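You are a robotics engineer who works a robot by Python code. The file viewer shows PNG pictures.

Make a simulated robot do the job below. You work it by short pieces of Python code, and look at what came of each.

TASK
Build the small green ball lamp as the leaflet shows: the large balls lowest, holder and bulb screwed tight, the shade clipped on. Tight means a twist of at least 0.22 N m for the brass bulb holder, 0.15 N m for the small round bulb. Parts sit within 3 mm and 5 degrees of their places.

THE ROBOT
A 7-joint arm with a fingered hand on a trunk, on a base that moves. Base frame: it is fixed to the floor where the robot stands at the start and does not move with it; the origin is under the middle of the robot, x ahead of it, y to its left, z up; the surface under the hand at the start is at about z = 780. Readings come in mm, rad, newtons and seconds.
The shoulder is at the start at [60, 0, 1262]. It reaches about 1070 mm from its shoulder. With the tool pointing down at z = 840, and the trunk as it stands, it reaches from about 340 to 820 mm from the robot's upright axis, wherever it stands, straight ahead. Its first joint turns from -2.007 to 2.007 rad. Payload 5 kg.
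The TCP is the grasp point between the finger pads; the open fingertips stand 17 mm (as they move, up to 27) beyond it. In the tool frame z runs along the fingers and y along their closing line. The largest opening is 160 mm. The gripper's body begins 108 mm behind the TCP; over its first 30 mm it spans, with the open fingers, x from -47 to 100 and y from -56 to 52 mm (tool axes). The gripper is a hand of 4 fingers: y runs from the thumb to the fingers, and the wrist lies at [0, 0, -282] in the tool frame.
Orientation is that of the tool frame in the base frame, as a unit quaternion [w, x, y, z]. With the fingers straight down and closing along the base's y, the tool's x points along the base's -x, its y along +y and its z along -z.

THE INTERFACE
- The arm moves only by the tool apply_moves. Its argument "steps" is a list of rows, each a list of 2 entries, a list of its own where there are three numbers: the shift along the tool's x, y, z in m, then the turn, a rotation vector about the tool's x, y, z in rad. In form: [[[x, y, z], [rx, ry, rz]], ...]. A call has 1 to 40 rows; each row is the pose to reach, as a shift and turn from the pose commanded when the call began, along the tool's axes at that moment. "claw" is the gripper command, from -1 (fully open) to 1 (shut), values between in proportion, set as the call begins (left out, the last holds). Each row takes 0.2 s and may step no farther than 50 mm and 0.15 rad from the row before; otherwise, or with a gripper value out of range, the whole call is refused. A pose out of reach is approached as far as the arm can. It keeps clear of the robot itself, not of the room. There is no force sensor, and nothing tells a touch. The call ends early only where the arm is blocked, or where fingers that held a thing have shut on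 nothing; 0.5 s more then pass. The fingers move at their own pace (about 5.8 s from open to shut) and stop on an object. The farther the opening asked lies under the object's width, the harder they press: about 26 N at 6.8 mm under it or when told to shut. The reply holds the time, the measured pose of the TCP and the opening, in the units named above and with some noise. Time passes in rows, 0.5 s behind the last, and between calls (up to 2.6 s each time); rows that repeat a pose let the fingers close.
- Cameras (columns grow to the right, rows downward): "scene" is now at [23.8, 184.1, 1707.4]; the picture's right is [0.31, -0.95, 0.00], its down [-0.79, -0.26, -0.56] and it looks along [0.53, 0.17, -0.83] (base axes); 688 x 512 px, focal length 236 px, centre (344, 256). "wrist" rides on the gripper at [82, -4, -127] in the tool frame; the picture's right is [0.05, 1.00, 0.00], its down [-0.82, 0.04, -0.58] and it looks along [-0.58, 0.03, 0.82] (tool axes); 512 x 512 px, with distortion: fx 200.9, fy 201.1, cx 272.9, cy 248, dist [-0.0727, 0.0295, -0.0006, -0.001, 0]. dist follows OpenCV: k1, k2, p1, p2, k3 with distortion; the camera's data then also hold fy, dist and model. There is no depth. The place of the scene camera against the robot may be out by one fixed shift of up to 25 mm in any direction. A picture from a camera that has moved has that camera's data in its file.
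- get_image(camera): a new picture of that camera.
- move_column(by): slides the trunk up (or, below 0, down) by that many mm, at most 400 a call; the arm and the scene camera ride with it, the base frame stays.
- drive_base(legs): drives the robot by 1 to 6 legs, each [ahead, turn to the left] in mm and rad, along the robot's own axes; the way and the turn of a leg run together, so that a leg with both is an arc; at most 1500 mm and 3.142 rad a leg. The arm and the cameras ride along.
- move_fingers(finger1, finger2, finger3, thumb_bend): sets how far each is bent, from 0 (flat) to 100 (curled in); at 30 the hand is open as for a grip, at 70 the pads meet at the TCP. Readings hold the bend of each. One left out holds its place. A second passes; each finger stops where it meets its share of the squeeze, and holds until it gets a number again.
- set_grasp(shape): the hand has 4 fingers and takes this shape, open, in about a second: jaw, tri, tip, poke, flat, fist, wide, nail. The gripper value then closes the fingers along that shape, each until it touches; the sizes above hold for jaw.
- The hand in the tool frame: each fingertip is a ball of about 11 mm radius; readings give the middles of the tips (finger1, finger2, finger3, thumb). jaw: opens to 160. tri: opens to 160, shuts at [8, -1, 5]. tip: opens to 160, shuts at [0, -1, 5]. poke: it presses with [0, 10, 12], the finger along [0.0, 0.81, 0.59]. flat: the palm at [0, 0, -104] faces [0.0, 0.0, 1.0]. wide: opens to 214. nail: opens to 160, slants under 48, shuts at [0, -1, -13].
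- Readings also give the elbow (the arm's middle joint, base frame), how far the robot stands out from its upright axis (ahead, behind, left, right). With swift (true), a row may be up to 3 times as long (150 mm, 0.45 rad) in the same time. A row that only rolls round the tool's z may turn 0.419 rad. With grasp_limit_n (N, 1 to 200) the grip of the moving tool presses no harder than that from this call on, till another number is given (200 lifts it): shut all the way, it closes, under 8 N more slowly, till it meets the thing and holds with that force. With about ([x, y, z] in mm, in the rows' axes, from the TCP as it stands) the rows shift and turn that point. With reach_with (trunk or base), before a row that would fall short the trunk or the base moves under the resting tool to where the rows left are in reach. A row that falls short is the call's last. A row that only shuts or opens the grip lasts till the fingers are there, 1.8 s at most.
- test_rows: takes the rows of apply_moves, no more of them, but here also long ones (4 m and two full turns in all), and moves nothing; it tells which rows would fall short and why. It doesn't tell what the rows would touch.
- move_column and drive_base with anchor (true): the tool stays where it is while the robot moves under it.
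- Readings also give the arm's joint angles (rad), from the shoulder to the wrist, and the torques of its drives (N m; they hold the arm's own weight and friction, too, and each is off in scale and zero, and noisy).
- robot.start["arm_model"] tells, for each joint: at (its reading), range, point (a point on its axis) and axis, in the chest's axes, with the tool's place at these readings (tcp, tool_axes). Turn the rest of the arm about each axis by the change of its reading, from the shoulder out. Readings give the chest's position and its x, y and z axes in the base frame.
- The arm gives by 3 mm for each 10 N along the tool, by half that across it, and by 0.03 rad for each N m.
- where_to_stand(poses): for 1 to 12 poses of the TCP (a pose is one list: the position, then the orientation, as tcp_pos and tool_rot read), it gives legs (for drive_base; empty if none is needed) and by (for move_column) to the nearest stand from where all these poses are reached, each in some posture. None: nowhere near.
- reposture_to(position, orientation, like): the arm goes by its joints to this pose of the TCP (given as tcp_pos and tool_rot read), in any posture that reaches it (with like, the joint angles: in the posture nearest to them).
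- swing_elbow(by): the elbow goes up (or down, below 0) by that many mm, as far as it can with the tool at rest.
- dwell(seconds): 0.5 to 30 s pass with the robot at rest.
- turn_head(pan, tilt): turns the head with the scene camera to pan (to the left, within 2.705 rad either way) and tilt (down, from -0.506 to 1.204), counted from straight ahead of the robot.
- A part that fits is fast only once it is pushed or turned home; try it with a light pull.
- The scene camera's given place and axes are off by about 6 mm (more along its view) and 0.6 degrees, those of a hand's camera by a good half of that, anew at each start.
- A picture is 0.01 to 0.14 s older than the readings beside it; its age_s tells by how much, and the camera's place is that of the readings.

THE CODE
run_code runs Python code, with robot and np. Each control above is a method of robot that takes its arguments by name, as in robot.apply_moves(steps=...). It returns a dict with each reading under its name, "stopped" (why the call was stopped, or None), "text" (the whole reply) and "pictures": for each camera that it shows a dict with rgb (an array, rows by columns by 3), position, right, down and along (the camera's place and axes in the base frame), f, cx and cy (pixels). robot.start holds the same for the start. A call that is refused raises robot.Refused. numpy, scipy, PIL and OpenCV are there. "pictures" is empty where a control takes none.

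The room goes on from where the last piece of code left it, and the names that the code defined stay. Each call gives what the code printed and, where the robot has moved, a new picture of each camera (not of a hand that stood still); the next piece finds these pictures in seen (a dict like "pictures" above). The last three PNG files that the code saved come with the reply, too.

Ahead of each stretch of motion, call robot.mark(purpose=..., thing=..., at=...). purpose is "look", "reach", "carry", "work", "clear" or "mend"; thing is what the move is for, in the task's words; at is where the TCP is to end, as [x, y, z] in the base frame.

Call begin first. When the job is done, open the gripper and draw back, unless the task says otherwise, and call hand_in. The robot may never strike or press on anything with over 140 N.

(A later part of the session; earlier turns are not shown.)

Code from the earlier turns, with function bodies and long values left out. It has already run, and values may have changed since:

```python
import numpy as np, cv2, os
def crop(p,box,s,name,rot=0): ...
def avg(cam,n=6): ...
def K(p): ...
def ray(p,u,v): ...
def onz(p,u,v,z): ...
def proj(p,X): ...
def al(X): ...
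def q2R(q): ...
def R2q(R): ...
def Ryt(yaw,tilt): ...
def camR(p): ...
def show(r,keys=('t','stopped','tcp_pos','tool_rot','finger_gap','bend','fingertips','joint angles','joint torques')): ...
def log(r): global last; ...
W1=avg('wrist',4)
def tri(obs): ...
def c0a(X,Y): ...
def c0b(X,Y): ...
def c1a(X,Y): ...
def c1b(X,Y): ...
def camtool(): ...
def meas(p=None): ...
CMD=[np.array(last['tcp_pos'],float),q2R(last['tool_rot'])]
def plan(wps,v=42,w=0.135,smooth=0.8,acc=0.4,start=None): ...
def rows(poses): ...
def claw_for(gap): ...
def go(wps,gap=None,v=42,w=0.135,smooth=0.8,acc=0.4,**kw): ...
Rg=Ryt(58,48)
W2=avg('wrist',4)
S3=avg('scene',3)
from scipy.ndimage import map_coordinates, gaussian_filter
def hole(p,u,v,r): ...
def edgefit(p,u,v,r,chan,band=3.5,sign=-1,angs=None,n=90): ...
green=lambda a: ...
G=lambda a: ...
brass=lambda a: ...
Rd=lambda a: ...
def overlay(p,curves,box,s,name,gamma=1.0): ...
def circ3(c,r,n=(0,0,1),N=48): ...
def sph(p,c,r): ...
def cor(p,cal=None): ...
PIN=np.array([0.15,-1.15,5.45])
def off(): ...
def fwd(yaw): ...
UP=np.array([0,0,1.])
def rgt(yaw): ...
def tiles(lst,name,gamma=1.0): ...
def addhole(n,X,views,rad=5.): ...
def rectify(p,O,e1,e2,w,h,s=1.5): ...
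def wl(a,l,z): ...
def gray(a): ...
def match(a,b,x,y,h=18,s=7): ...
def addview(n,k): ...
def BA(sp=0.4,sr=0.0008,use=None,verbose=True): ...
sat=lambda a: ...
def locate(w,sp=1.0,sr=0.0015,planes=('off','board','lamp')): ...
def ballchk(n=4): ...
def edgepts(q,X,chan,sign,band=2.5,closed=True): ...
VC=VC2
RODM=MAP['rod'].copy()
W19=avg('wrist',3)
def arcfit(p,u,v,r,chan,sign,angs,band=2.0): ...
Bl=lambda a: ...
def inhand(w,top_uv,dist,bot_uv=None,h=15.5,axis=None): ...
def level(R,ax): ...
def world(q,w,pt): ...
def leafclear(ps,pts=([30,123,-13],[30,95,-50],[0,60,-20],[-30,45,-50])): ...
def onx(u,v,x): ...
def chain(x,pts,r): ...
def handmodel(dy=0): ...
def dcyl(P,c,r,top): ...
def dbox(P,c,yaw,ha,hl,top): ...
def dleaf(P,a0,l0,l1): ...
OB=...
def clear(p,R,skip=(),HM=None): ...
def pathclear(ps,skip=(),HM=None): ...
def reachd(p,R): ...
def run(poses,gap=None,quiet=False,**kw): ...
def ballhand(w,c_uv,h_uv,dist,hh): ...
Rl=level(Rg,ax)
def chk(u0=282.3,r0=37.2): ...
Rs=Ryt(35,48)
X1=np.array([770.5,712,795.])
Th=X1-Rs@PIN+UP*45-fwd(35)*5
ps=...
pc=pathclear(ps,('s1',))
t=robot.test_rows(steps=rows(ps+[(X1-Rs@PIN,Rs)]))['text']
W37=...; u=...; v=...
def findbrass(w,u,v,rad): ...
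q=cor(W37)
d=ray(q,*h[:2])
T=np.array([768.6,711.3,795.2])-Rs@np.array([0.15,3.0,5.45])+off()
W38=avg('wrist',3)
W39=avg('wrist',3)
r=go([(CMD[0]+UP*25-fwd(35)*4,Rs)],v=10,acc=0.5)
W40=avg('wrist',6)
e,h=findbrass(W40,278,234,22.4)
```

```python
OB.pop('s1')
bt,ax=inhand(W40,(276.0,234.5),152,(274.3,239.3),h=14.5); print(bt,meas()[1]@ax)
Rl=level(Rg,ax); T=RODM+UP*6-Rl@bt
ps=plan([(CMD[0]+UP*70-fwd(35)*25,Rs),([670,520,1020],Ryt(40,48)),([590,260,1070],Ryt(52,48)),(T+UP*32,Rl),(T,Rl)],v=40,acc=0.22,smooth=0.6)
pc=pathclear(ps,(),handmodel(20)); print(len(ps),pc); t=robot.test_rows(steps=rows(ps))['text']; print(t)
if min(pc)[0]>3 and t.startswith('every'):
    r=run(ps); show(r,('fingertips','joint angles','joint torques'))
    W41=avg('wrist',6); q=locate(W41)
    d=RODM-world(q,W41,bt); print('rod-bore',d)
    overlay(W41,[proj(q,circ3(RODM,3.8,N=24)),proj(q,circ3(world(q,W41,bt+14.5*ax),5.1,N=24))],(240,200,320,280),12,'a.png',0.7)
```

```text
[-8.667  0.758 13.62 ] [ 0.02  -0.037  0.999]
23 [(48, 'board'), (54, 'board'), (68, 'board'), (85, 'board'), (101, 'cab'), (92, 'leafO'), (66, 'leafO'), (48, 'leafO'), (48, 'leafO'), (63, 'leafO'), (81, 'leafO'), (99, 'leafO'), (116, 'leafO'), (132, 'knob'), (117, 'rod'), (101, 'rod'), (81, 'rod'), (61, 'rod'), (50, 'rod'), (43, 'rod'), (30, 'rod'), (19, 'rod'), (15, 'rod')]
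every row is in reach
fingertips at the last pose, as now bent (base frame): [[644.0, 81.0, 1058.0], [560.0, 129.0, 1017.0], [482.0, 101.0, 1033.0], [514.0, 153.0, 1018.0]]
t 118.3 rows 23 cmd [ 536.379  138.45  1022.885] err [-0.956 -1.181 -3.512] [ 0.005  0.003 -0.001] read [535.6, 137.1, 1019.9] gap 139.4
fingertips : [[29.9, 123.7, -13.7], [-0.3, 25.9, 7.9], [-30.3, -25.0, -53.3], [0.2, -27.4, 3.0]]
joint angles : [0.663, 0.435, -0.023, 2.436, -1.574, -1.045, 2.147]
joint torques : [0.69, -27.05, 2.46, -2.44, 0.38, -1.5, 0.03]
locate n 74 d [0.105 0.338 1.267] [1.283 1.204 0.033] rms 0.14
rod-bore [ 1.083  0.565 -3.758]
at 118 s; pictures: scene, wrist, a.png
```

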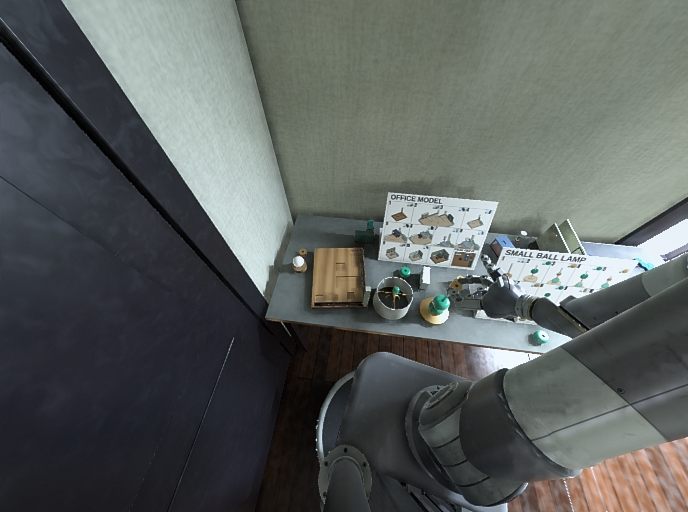

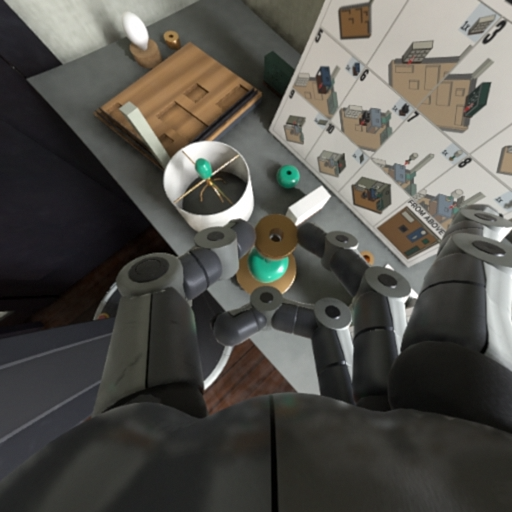

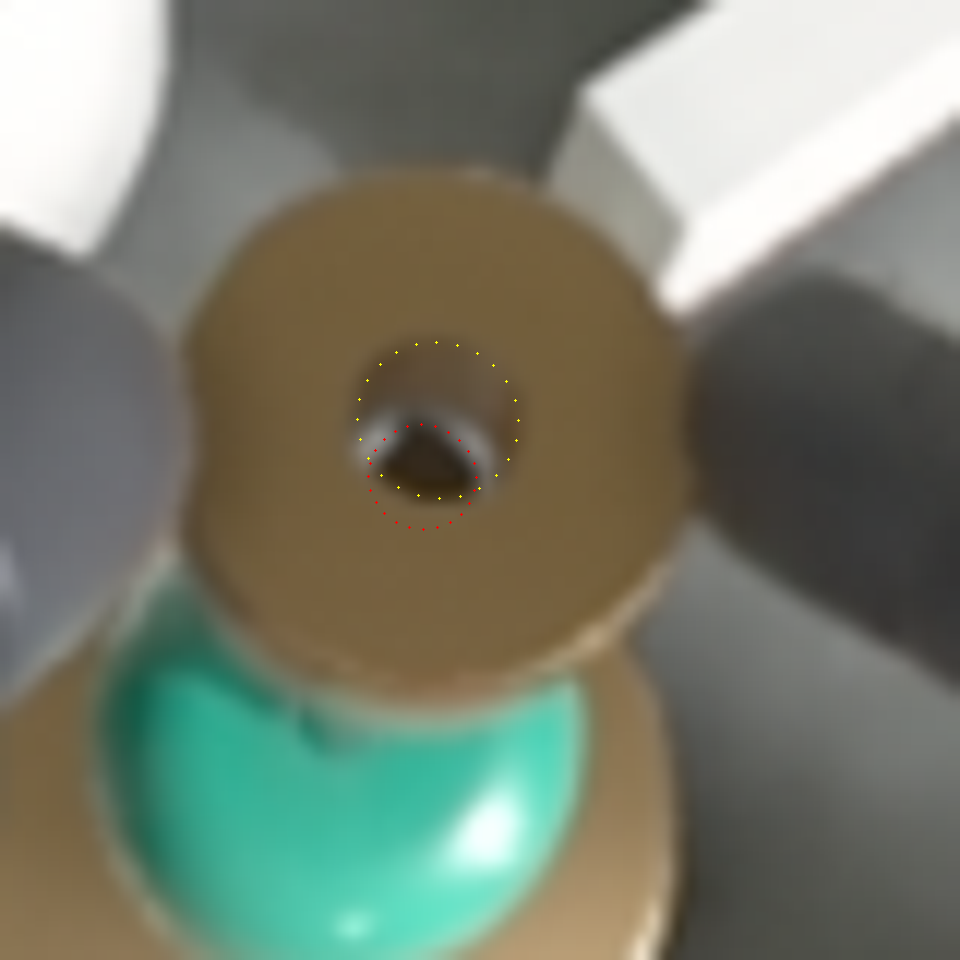

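```python
T=CMD[0]+0.75*np.array([d[0],d[1],0])
r=go([(T-UP*1.5,Rl),(T-UP*13,Rl)],v=3,smooth=0.3,acc=0.6); show(r,('fingertips','joint torques'))
W42=avg('wrist',4); q=locate(W42); d=RODM-world(q,W42,bt); print('rod-bore',d)
overlay(W42,[proj(q,circ3(RODM,3.8,N=24)),proj(q,circ3(world(q,W42,bt+14.5*ax),5.1,N=24))],(240,200,320,280),12,'a.png',0.7)
```

```text
t 120.0 rows 6 cmd [ 537.192  138.874 1009.885] err [-1.029 -2.079 -2.612] [ 0.006  0.004 -0.001] read [536.6, 137.6, 1007.9] gap 139.4
fingertips : [[29.9, 123.7, -13.7], [-0.3, 25.9, 7.9], [-30.3, -25.0, -53.3], [0.2, -27.4, 3.0]]
joint torques : [1.12, -26.69, 2.74, -2.37, 0.44, -1.52, -0.09]
locate n 71 d [0.348 1.265 1.709] [-0.784  0.093 -0.302] rms 0.17
rod-bore [-0.069  0.443  7.926]
at 120 s; pictures: scene, wrist, a.png
```

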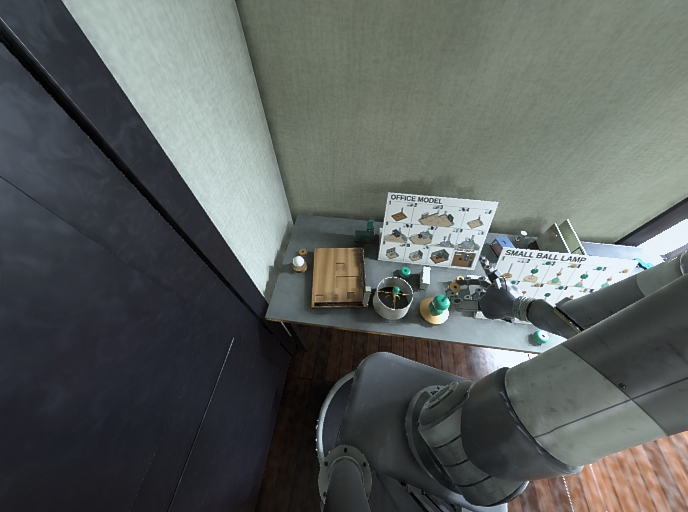

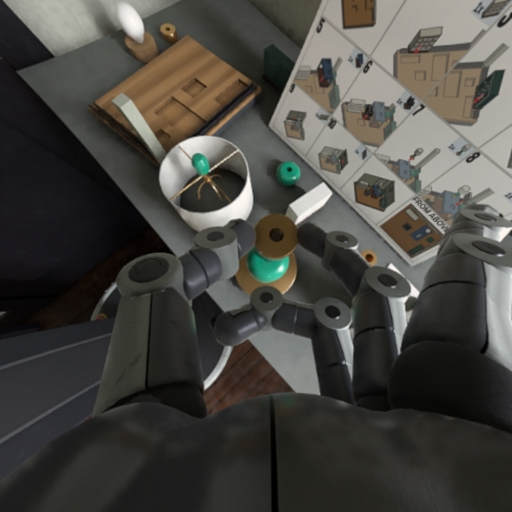

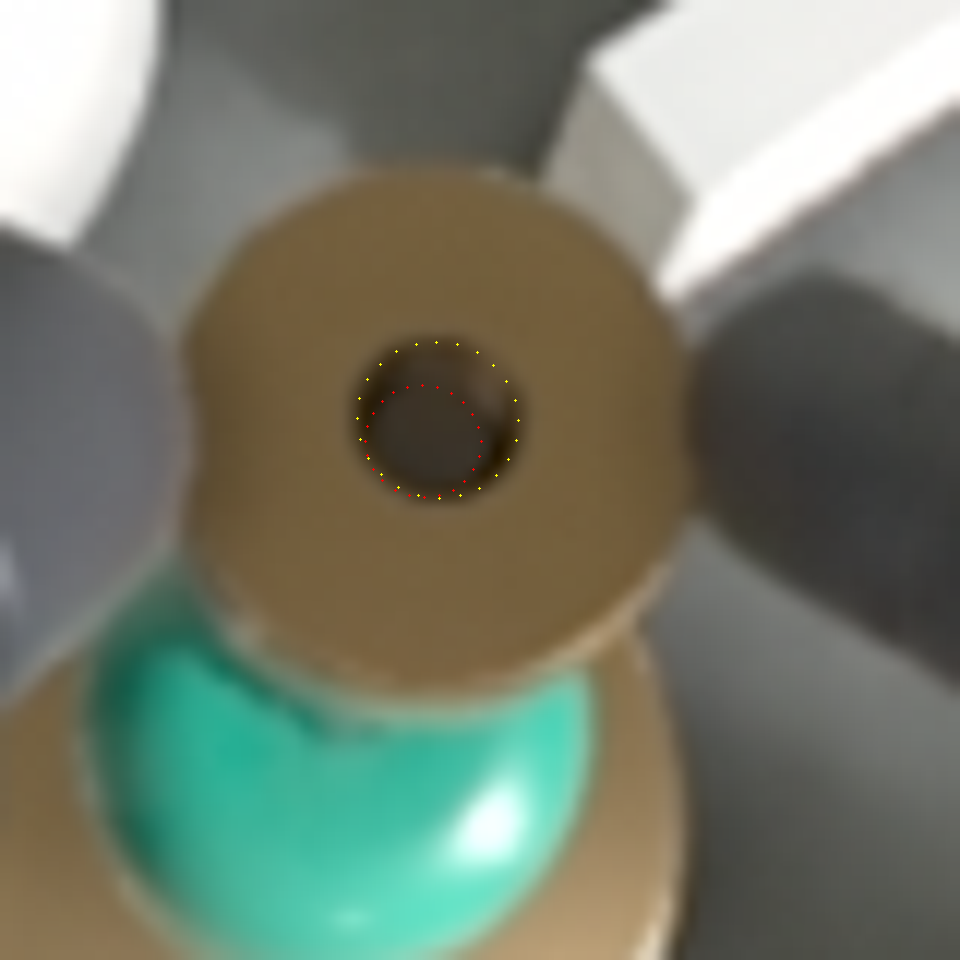

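```python
T=CMD[0]+0.6*np.array([d[0],d[1],0])
r=go([(T-UP*4,Rl),(T+rgt(58)*0.8-UP*97,Rl)],v=10,acc=0.2,smooth=0.3); show(r,('fingertips','joint torques'))
W43=avg('wrist',3)
robot.mark(purpose='clear',thing='spacer',at=CMD[0].tolist())
r=log(robot.move_fingers(finger2=53,thumb_bend=55)); show(r,('bend','fingertips','joint torques'))
W44=avg('wrist',4)
tiles([(W43,278,238,40,8),(W44,278,238,40,8)],'a.png',0.7)
STACK=898
X4=np.array([575.5,-246,797.])
for y in (-10,0,5,12): R=Ryt(y,48); print(y,clear(X4-R@PIN,R,('b4',)))
print('small thing',al(onz(S3,583,343,800)), al(onz(cor(W19),508,211,790)))
```

```text
t 123.1 rows 14 cmd [537.828 138.716 912.885] err [-1.252 -1.217 -0.653] [ 0.005  0.002 -0.002] read [537.0, 138.0, 913.1] gap 139.3
fingertips : [[29.9, 123.7, -13.7], [-0.3, 25.9, 7.9], [-30.3, -25.0, -53.3], [-0.7, -26.4, 3.1]]
joint torques : [1.61, -29.13, 2.51, -0.44, 0.13, -0.82, -0.08]
bend : [1.0, 53.0, 100.0, 55.0]
fingertips : [[29.9, 123.7, -13.7], [-0.7, 44.3, 7.3], [-30.3, -25.0, -53.3], [0.2, -42.7, 4.2]]
joint torques : [1.43, -31.07, 3.13, -0.14, 0.02, -1.66, -0.07]
-10 [(19, 'leafL'), (237, 'foot')]
0 [(27, 'leafL'), (245, 'foot')]
5 [(31, 'leafL'), (250, 'foot')]
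12 [(36, 'leafL'), (257, 'foot')]
small thing [ 510.748 -529.938  800.   ] [ 513.425 -483.847  790.   ]
at 124 s; pictures: scene, wrist, a.png
```

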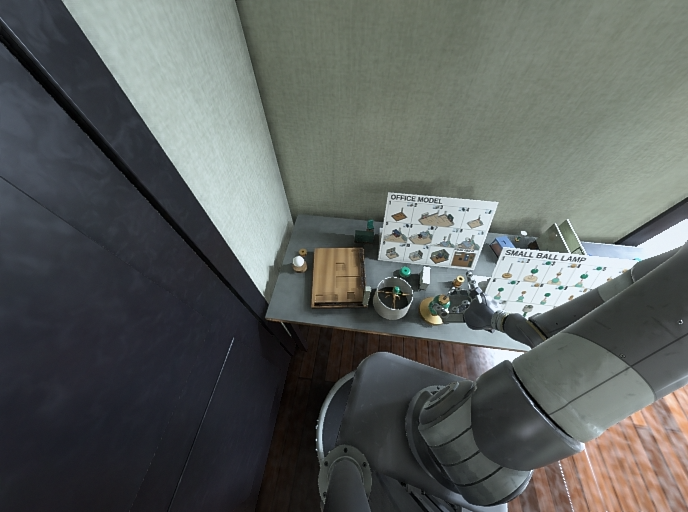

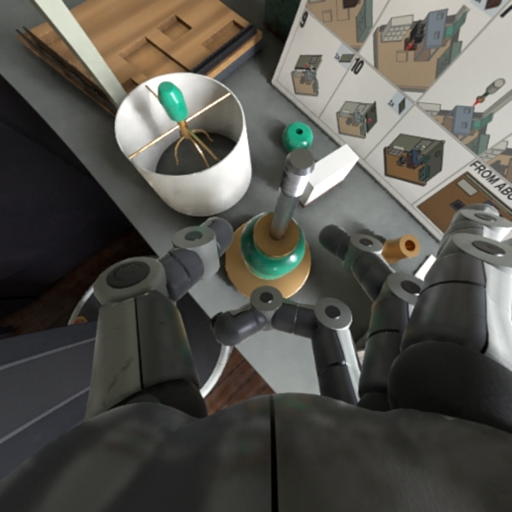

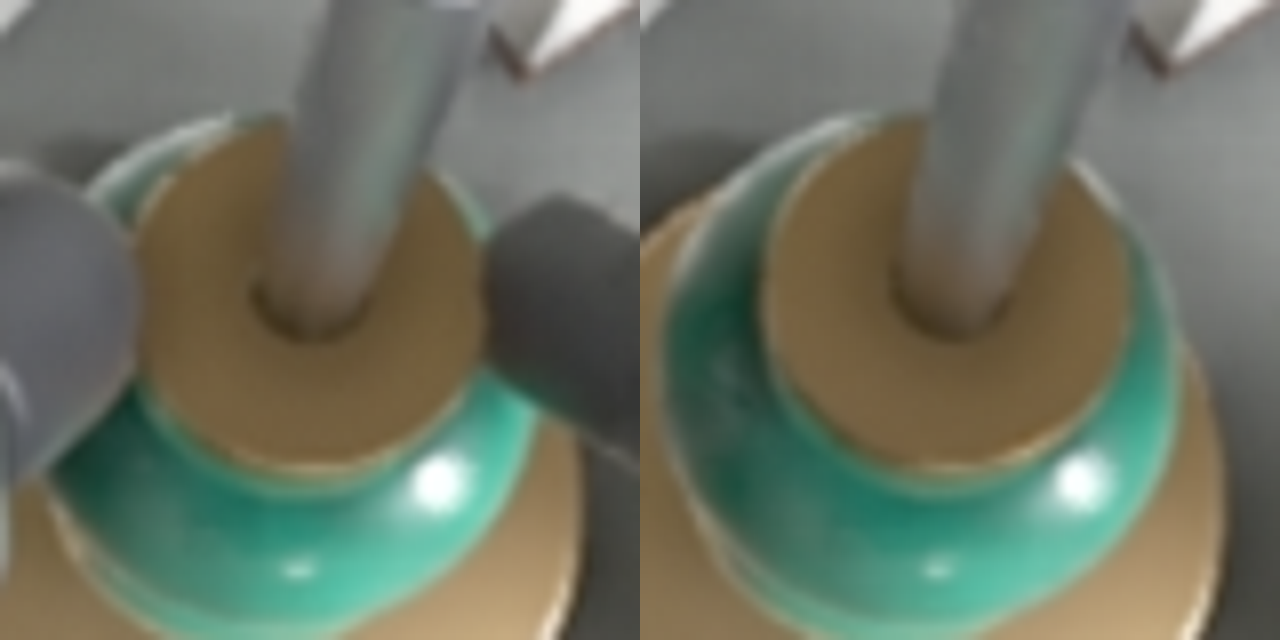

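```python
tiles([(W1,170,220,20,10),(W2,208,382,20,10),(S3,583,343,20,10)],'a.png')
print(al(onz(VC['W1'],171,219.5,785)),al(onz(VC['W2'],208,380,785)),al(onz(VC['W2'],207,386,820)))
print(al(onz(S3,579,343.5,795)),al(onz(S3,590,342.5,830)))
```

```text
[ 516.519 -529.334  785.   ] [ 515.71  -534.019  785.   ] [ 518.927 -515.103  820.   ]
[ 508.76  -519.042  795.   ] [ 504.876 -527.485  830.   ]
at 124 s; pictures: a.png
```

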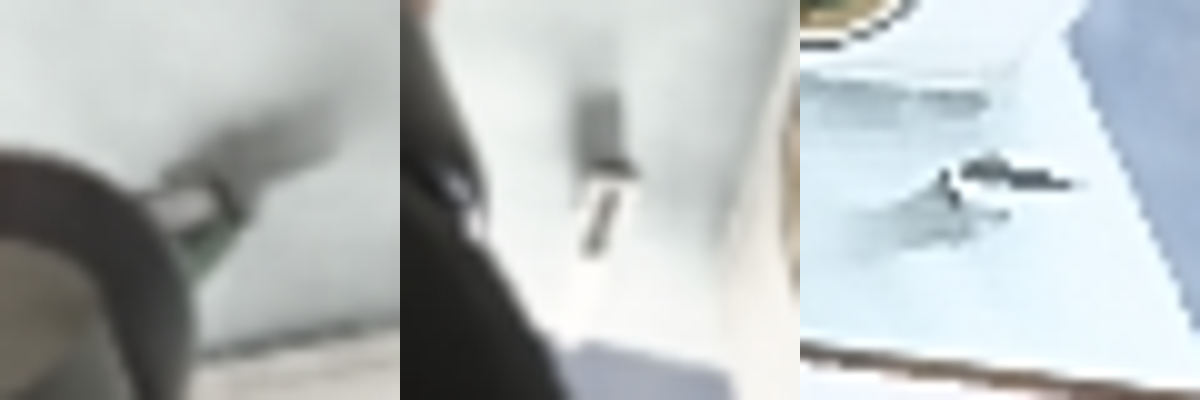

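```python
OB['tiny']=lambda P:dcyl(P,wl(513,-535,0),20,840)
R4=Ryt(-5,48); Th=X4-R4@PIN+UP*50-fwd(-5)*8
ps=plan([(CMD[0]-fwd(58)*45+UP*25,Rg),([484,45,940],Ryt(42,48)),([500,-110,915],Ryt(8,48)),(Th,R4)],v=36,acc=0.3)
pc=pathclear(ps,('b4',),handmodel(4)); print(len(ps),pc)
t=robot.test_rows(steps=rows(ps+[(X4-R4@PIN,R4)]))['text']; print(t)
if min(pc)[0]>3 and t.startswith('every'):
    robot.mark(purpose='reach',thing='small ball',at=(X4-R4@PIN).tolist())
    r=run(ps); show(r,('joint angles','chest position'))
    W45=avg('wrist',4); q=cor(W45); u,v=proj(q,X4)[0]; print(u,v); crop(W45,(200,170,350,310),8,'a.png')
    e45=edgefit(W45,u,v,22.8,green); h45=hole(W45,e45[0][0]+0.5,e45[0][1]-3.5,5.5); print(e45[:2],h45)
```

```text
15 [(9, 'stack'), (20, 'stack'), (38, 'stack'), (55, 'stack'), (70, 'stack'), (86, 'stack'), (107, 'stack'), (120, 'leafL'), (120, 'leafL'), (109, 'leafL'), (95, 'leafL'), (80, 'leafL'), (67, 'leafL'), (58, 'leafL'), (53, 'tiny')]
every row is in reach
fingertips at the last pose, as now bent (base frame): [[569.0, -372.0, 829.0], [572.0, -292.0, 793.0], [513.0, -217.0, 811.0], [577.0, -205.0, 795.0]]
t 127.4 rows 15 cmd [ 563.295 -246.087  850.535] err [-1.273 -1.02  -1.803] [0.    0.002 0.006] read [560.6, -246.4, 847.9] gap 155.6
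joint angles : [1.073, 1.002, -0.061, 1.972, -0.904, -0.932, 2.054]
chest position : [86.9, 170.2, 1242.6]
271.1662052627218 239.27205610086344
(array([271.719, 235.696,  20.835]), np.float64(0.8893071880389319)) (269.92010498046875, 234.82406616210938, array([10.545, 11.117]))
at 127 s; pictures: scene, wrist, a.png
```

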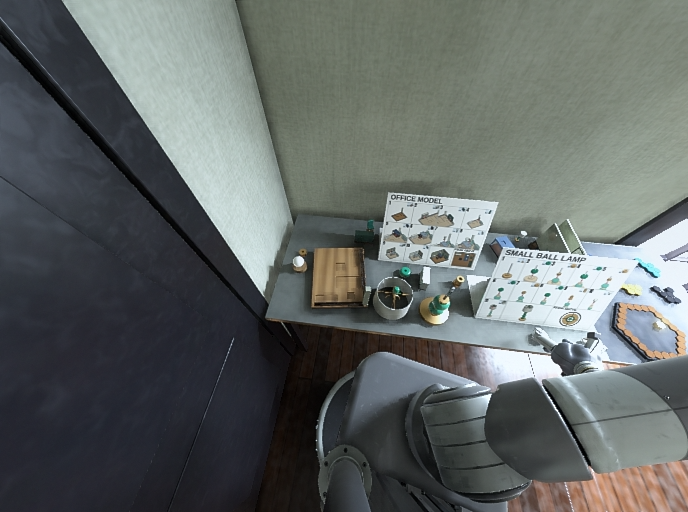

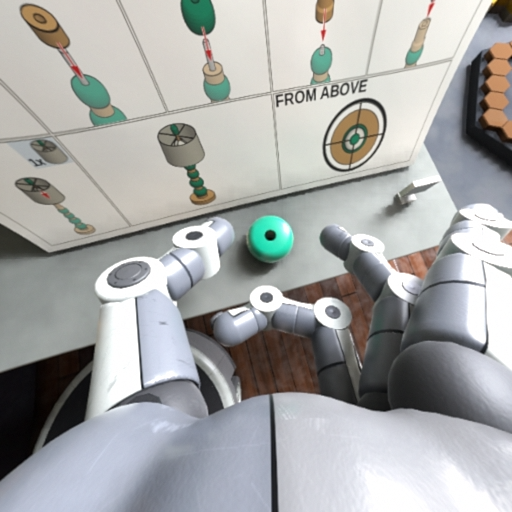

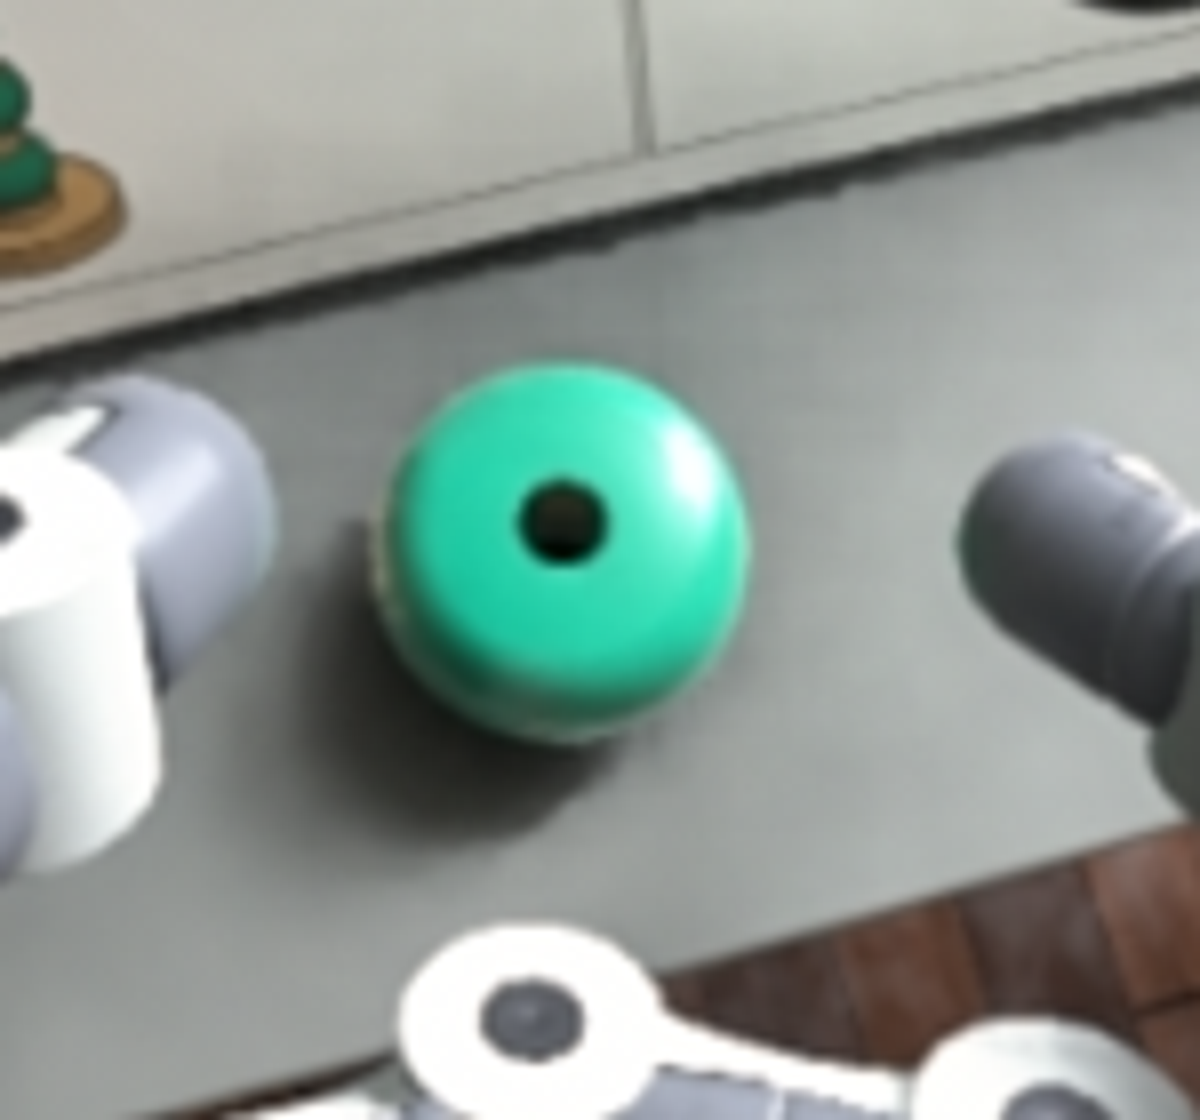

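```python
X=onz(q,*h45[:2],810.6); print(X,onz(q,269.4,238.6,796.3))
T=np.array([X[0],X[1],796.6])-R4@np.array([0.15,0.8,5.45])+off()+UP*-0.5
r=go([(T+UP*18-fwd(-5)*2,R4),(T,R4)],v=15,acc=0.4); show(r,('joint torques',))
W46=avg('wrist',4); h46=hole(W46,*proj(cor(W46),X)[0],7.5); print(h46)
if abs(h46[0]-278)<3.5 and abs(h46[1]-231)<2.3:
    r=log(robot.move_fingers(finger2=62,thumb_bend=61)); show(r,('bend','fingertips','joint torques'))
W47=avg('wrist',4); h47=hole(W47,h46[0]+1,h46[1],7.5); print(h47)
tiles([(W46,277,237,40,8),(W47,277,237,40,8)],'a.png')
```

```text
[ 576.242 -244.447  810.6  ] [ 576.453 -244.272  796.3  ]
t 128.8 rows 5 cmd [ 573.45  -242.268  801.438] err [ 0.104  0.011 -0.939] [-0.001  0.003  0.007] read [573.1, -241.5, 799.5] gap 155.6
joint torques : [0.91, -41.81, 2.31, -1.63, 0.25, -1.45, -0.07]
(278.7103576660156, 232.0086669921875, array([14.53 , 15.456]))
bend : [1.0, 59.0, 100.0, 61.0]
fingertips : [[29.9, 123.7, -13.7], [-0.5, 31.2, 6.6], [-30.3, -25.0, -53.3], [1.1, -31.4, 4.9]]
joint torques : [1.17, -39.93, 2.41, -1.81, 0.25, -1.41, -0.07]
(276.3106384277344, 231.2786865234375, array([14.654, 15.384]))
at 130 s; pictures: scene, wrist, a.png
```

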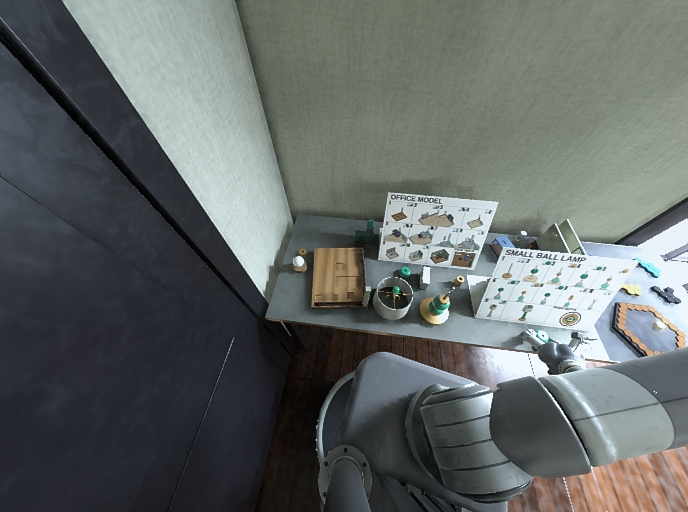

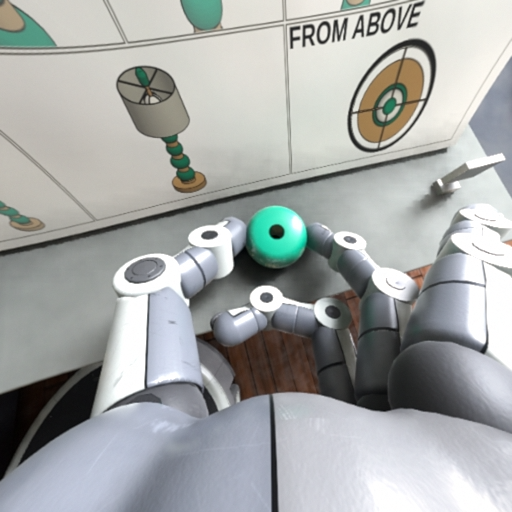

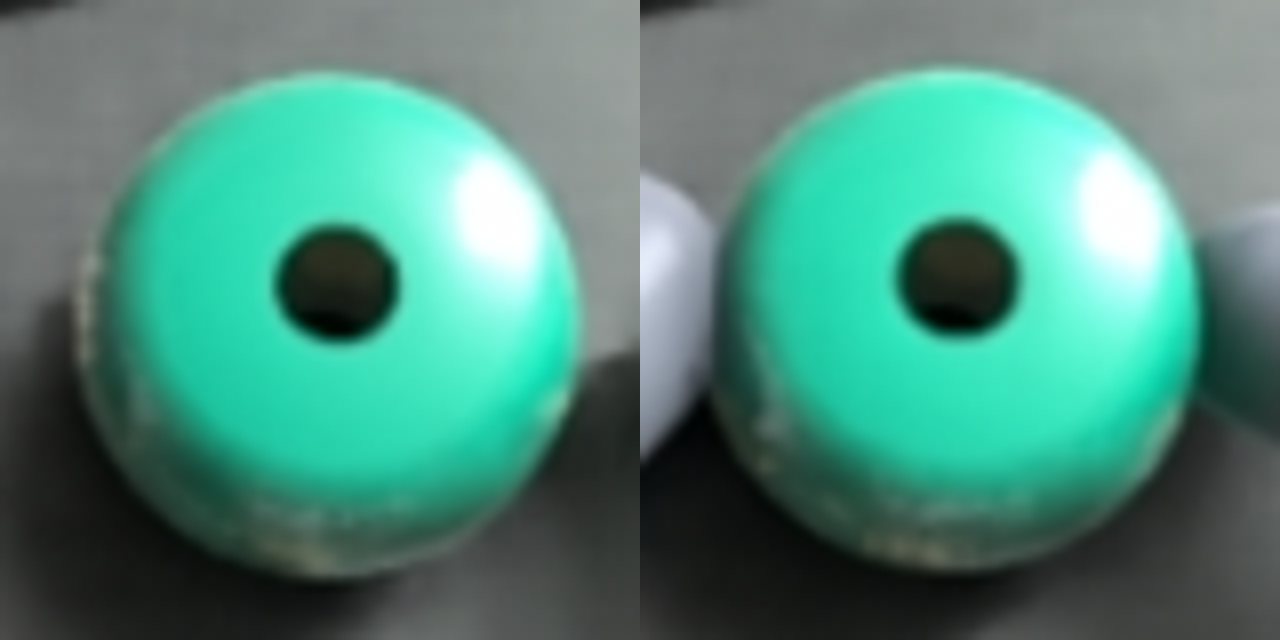

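```python
OB.pop('b4'); STACK=913
bt,ax=ballhand(W47,(275.2,236.6),h47[:2],153.3,14.3)
Rl=Rg; T=RODM+UP*7.5-Rl@bt
ps=plan([(CMD[0]+UP*45-fwd(-5)*15,R4),([510,-150,975],Ryt(10,48)),([490,-20,1060],Ryt(32,48)),(T+UP*35-fwd(58)*25,Rl),(T+UP*14,Rl),(T,Rl)],v=34,acc=0.22,smooth=0.5)
pc=pathclear(ps,(),handmodel(15)); print(len(ps),pc); t=robot.test_rows(steps=rows(ps))['text']; print(t)
if min(pc)[0]>3 and t.startswith('every'):
    robot.mark(purpose='carry',thing='small ball',at=[537,139,931])
    r=run(ps); show(r,('fingertips','joint angles','joint torques'))
    W48=avg('wrist',6); q=locate(W48)
    e=edgefit(W48,275.2,236.6,30.3,Rd,sign=1,band=2.5,angs=np.r_[225:335:3,20:70:3]); h=edgefit(W48,276.3,231.3,7.2,green,band=2.5,sign=1); print(e[:2],h[:2])
    d=RODM-world(q,W48,bt); print('rod-bore',d)
    overlay(W48,[sph(q,world(q,W48,bt+14.3*ax),24),proj(q,circ3(world(q,W48,bt+28.6*ax),5.3,N=24))],(235,197,315,277),12,'a.png',0.7)
```

```text
tilt fwd,right [-0.681  0.106]
20 [(29, 'leafL'), (39, 'tiny'), (54, 'tiny'), (73, 'leafL'), (93, 'leafL'), (112, 'leafL'), (132, 'leafL'), (149, 'leafL'), (159, 'leafL'), (164, 'leafL'), (166, 'rod'), (146, 'rod'), (126, 'rod'), (101, 'rod'), (78, 'rod'), (60, 'rod'), (48, 'rod'), (34, 'rod'), (24, 'rod'), (20, 'rod')]
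every row is in reach
fingertips at the last pose, as now bent (base frame): [[647.0, 81.0, 1055.0], [565.0, 126.0, 1019.0], [483.0, 101.0, 1037.0], [511.0, 158.0, 1021.0]]
t 134.5 rows 20 cmd [ 537.426  138.933 1025.948] err [-1.088 -1.499 -4.335] [0.004 0.    0.001] read [536.4, 137.5, 1021.8] gap 143.8
fingertips : [[29.9, 123.7, -13.7], [0.3, 32.4, 7.3], [-30.3, -25.0, -53.3], [0.4, -31.4, 3.3]]
joint angles : [0.717, 0.44, 0.033, 2.412, -1.639, -1.044, 2.229]
joint torques : [1.32, -26.76, 2.9, -2.44, 0.56, -1.46, -0.08]
locate n 73 d [-0.613  0.076  1.426] [ 0.471  1.043 -0.256] rms 0.13
(array([277.975, 236.418,  29.622]), np.float64(0.49492839518441895)) (array([278.73 , 231.945,   7.691]), np.float64(0.28789668093995785))
rod-bore [ 1.867  1.283 -4.588]
at 134 s; pictures: scene, wrist, a.png
```

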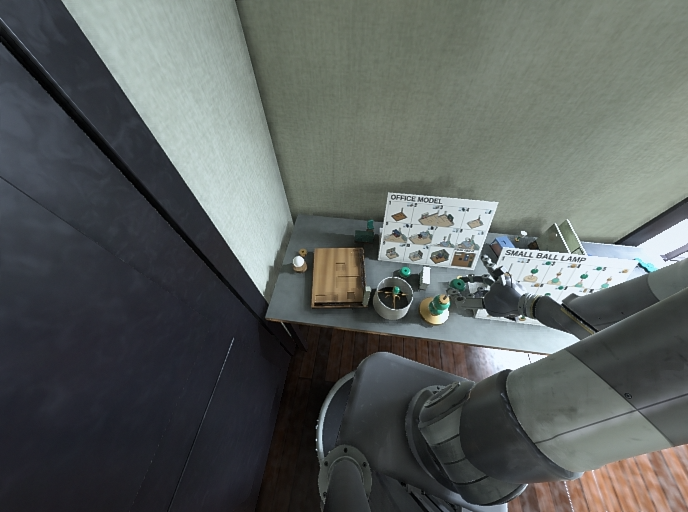

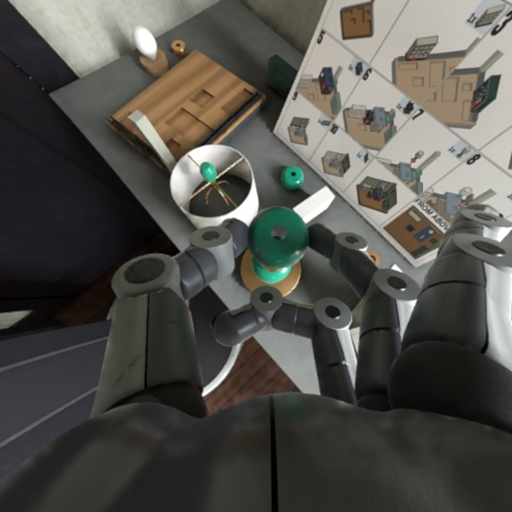

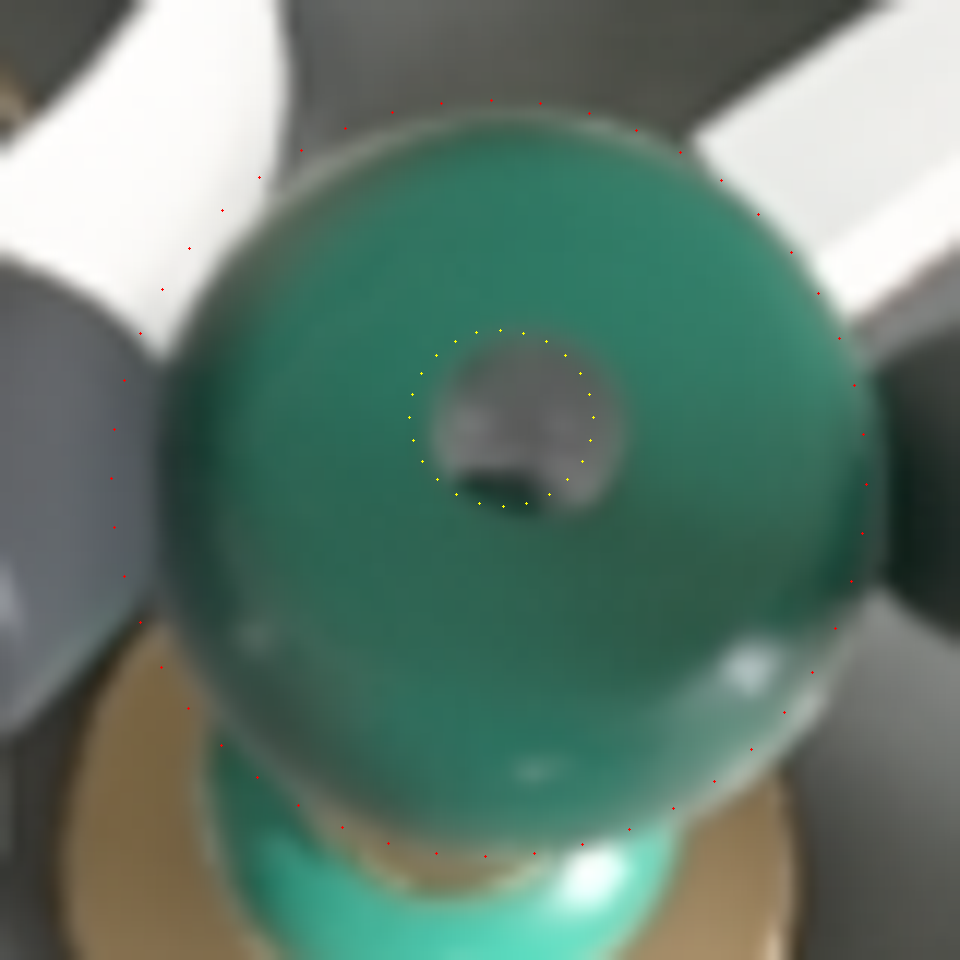

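```python
bt,ax=ballhand(W48,(277.6,236.9),(278.7,231.8),153.3,14.3)
d=RODM-world(q,W48,bt); print(d)
T=CMD[0]+0.8*np.array([d[0],d[1],0])
r=go([(T-UP*1.5,Rl),(T-UP*14,Rl)],v=3,smooth=0.3,acc=0.6); show(r,('fingertips','joint torques'))
def chk2():
    w=avg('wrist',4); q=locate(w)
    e=edgefit(w,278,236.6,29.7,Rd,sign=1,band=2.5,angs=np.r_[225:335:3,20:70:3]); h=edgefit(w,278.7,231.8,7.5,green,band=2.5,sign=1); print(e[:2],h[:2])
    d=RODM-world(q,w,bt); print('rod-bore',d); return w,d,e,h
W49,d,e,h=chk2()
if np.hypot(*d[:2])<1.3 and abs(h[0][1]-231.9)<1.0 and abs(e[0][2]-29.65)<0.4 and r['joint torques'][5]<-1.2:
    T=CMD[0]+0.6*np.array([d[0],d[1],0])
    r=go([(T-UP*3,Rl),(T-UP*32,Rl)],v=6,acc=0.3,smooth=0.3); show(r,('fingertips','joint torques'))
    W49,d,e,h=chk2()
crop(W49,(150,130,410,350),5,'a.png')
```

```text
tilt fwd,right [-1.471 -0.213]
[ 0.177  2.363 -4.617]
t 136.0 rows 6 cmd [ 537.568  140.823 1011.948] err [ 0.051 -1.557 -2.067] [ 0.003 -0.     0.   ] read [535.8, 139.5, 1009.2] gap 143.8
fingertips : [[29.9, 123.7, -13.7], [0.3, 32.4, 7.3], [-30.3, -25.0, -53.3], [0.4, -31.4, 3.3]]
joint torques : [1.14, -27.7, 3.18, -2.37, 0.32, -1.58, 0.03]
locate n 70 d [-0.805  0.351  0.458] [ 0.416  1.694 -1.113] rms 0.16
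(array([278.024, 236.387,  29.604]), np.float64(0.6048583769435518)) (array([278.595, 231.924,   7.745]), np.float64(0.2092010294510392))
rod-bore [-0.845  0.309  8.103]
t 137.8 rows 8 cmd [537.061 141.009 979.948] err [-0.059 -1.131 -2.071] [ 0.005 -0.002 -0.001] read [536.0, 139.7, 977.7] gap 143.5
fingertips : [[29.9, 123.7, -13.7], [0.3, 32.4, 7.3], [-30.3, -25.0, -53.3], [0.4, -31.4, 3.3]]
joint torques : [1.44, -29.6, 2.93, -1.57, 0.22, -1.57, 0.02]
locate n 58 d [-0.617  0.419  0.26 ] [-1.279  2.511 -0.45 ] rms 0.24
(array([277.488, 236.813,  29.772]), np.float64(0.3577822803351886)) (array([279.276, 229.738,   9.188]), np.float64(0.6959799678205724))
rod-bore [-0.295 -0.139 40.372]
at 138 s; pictures: scene, wrist, a.png
```

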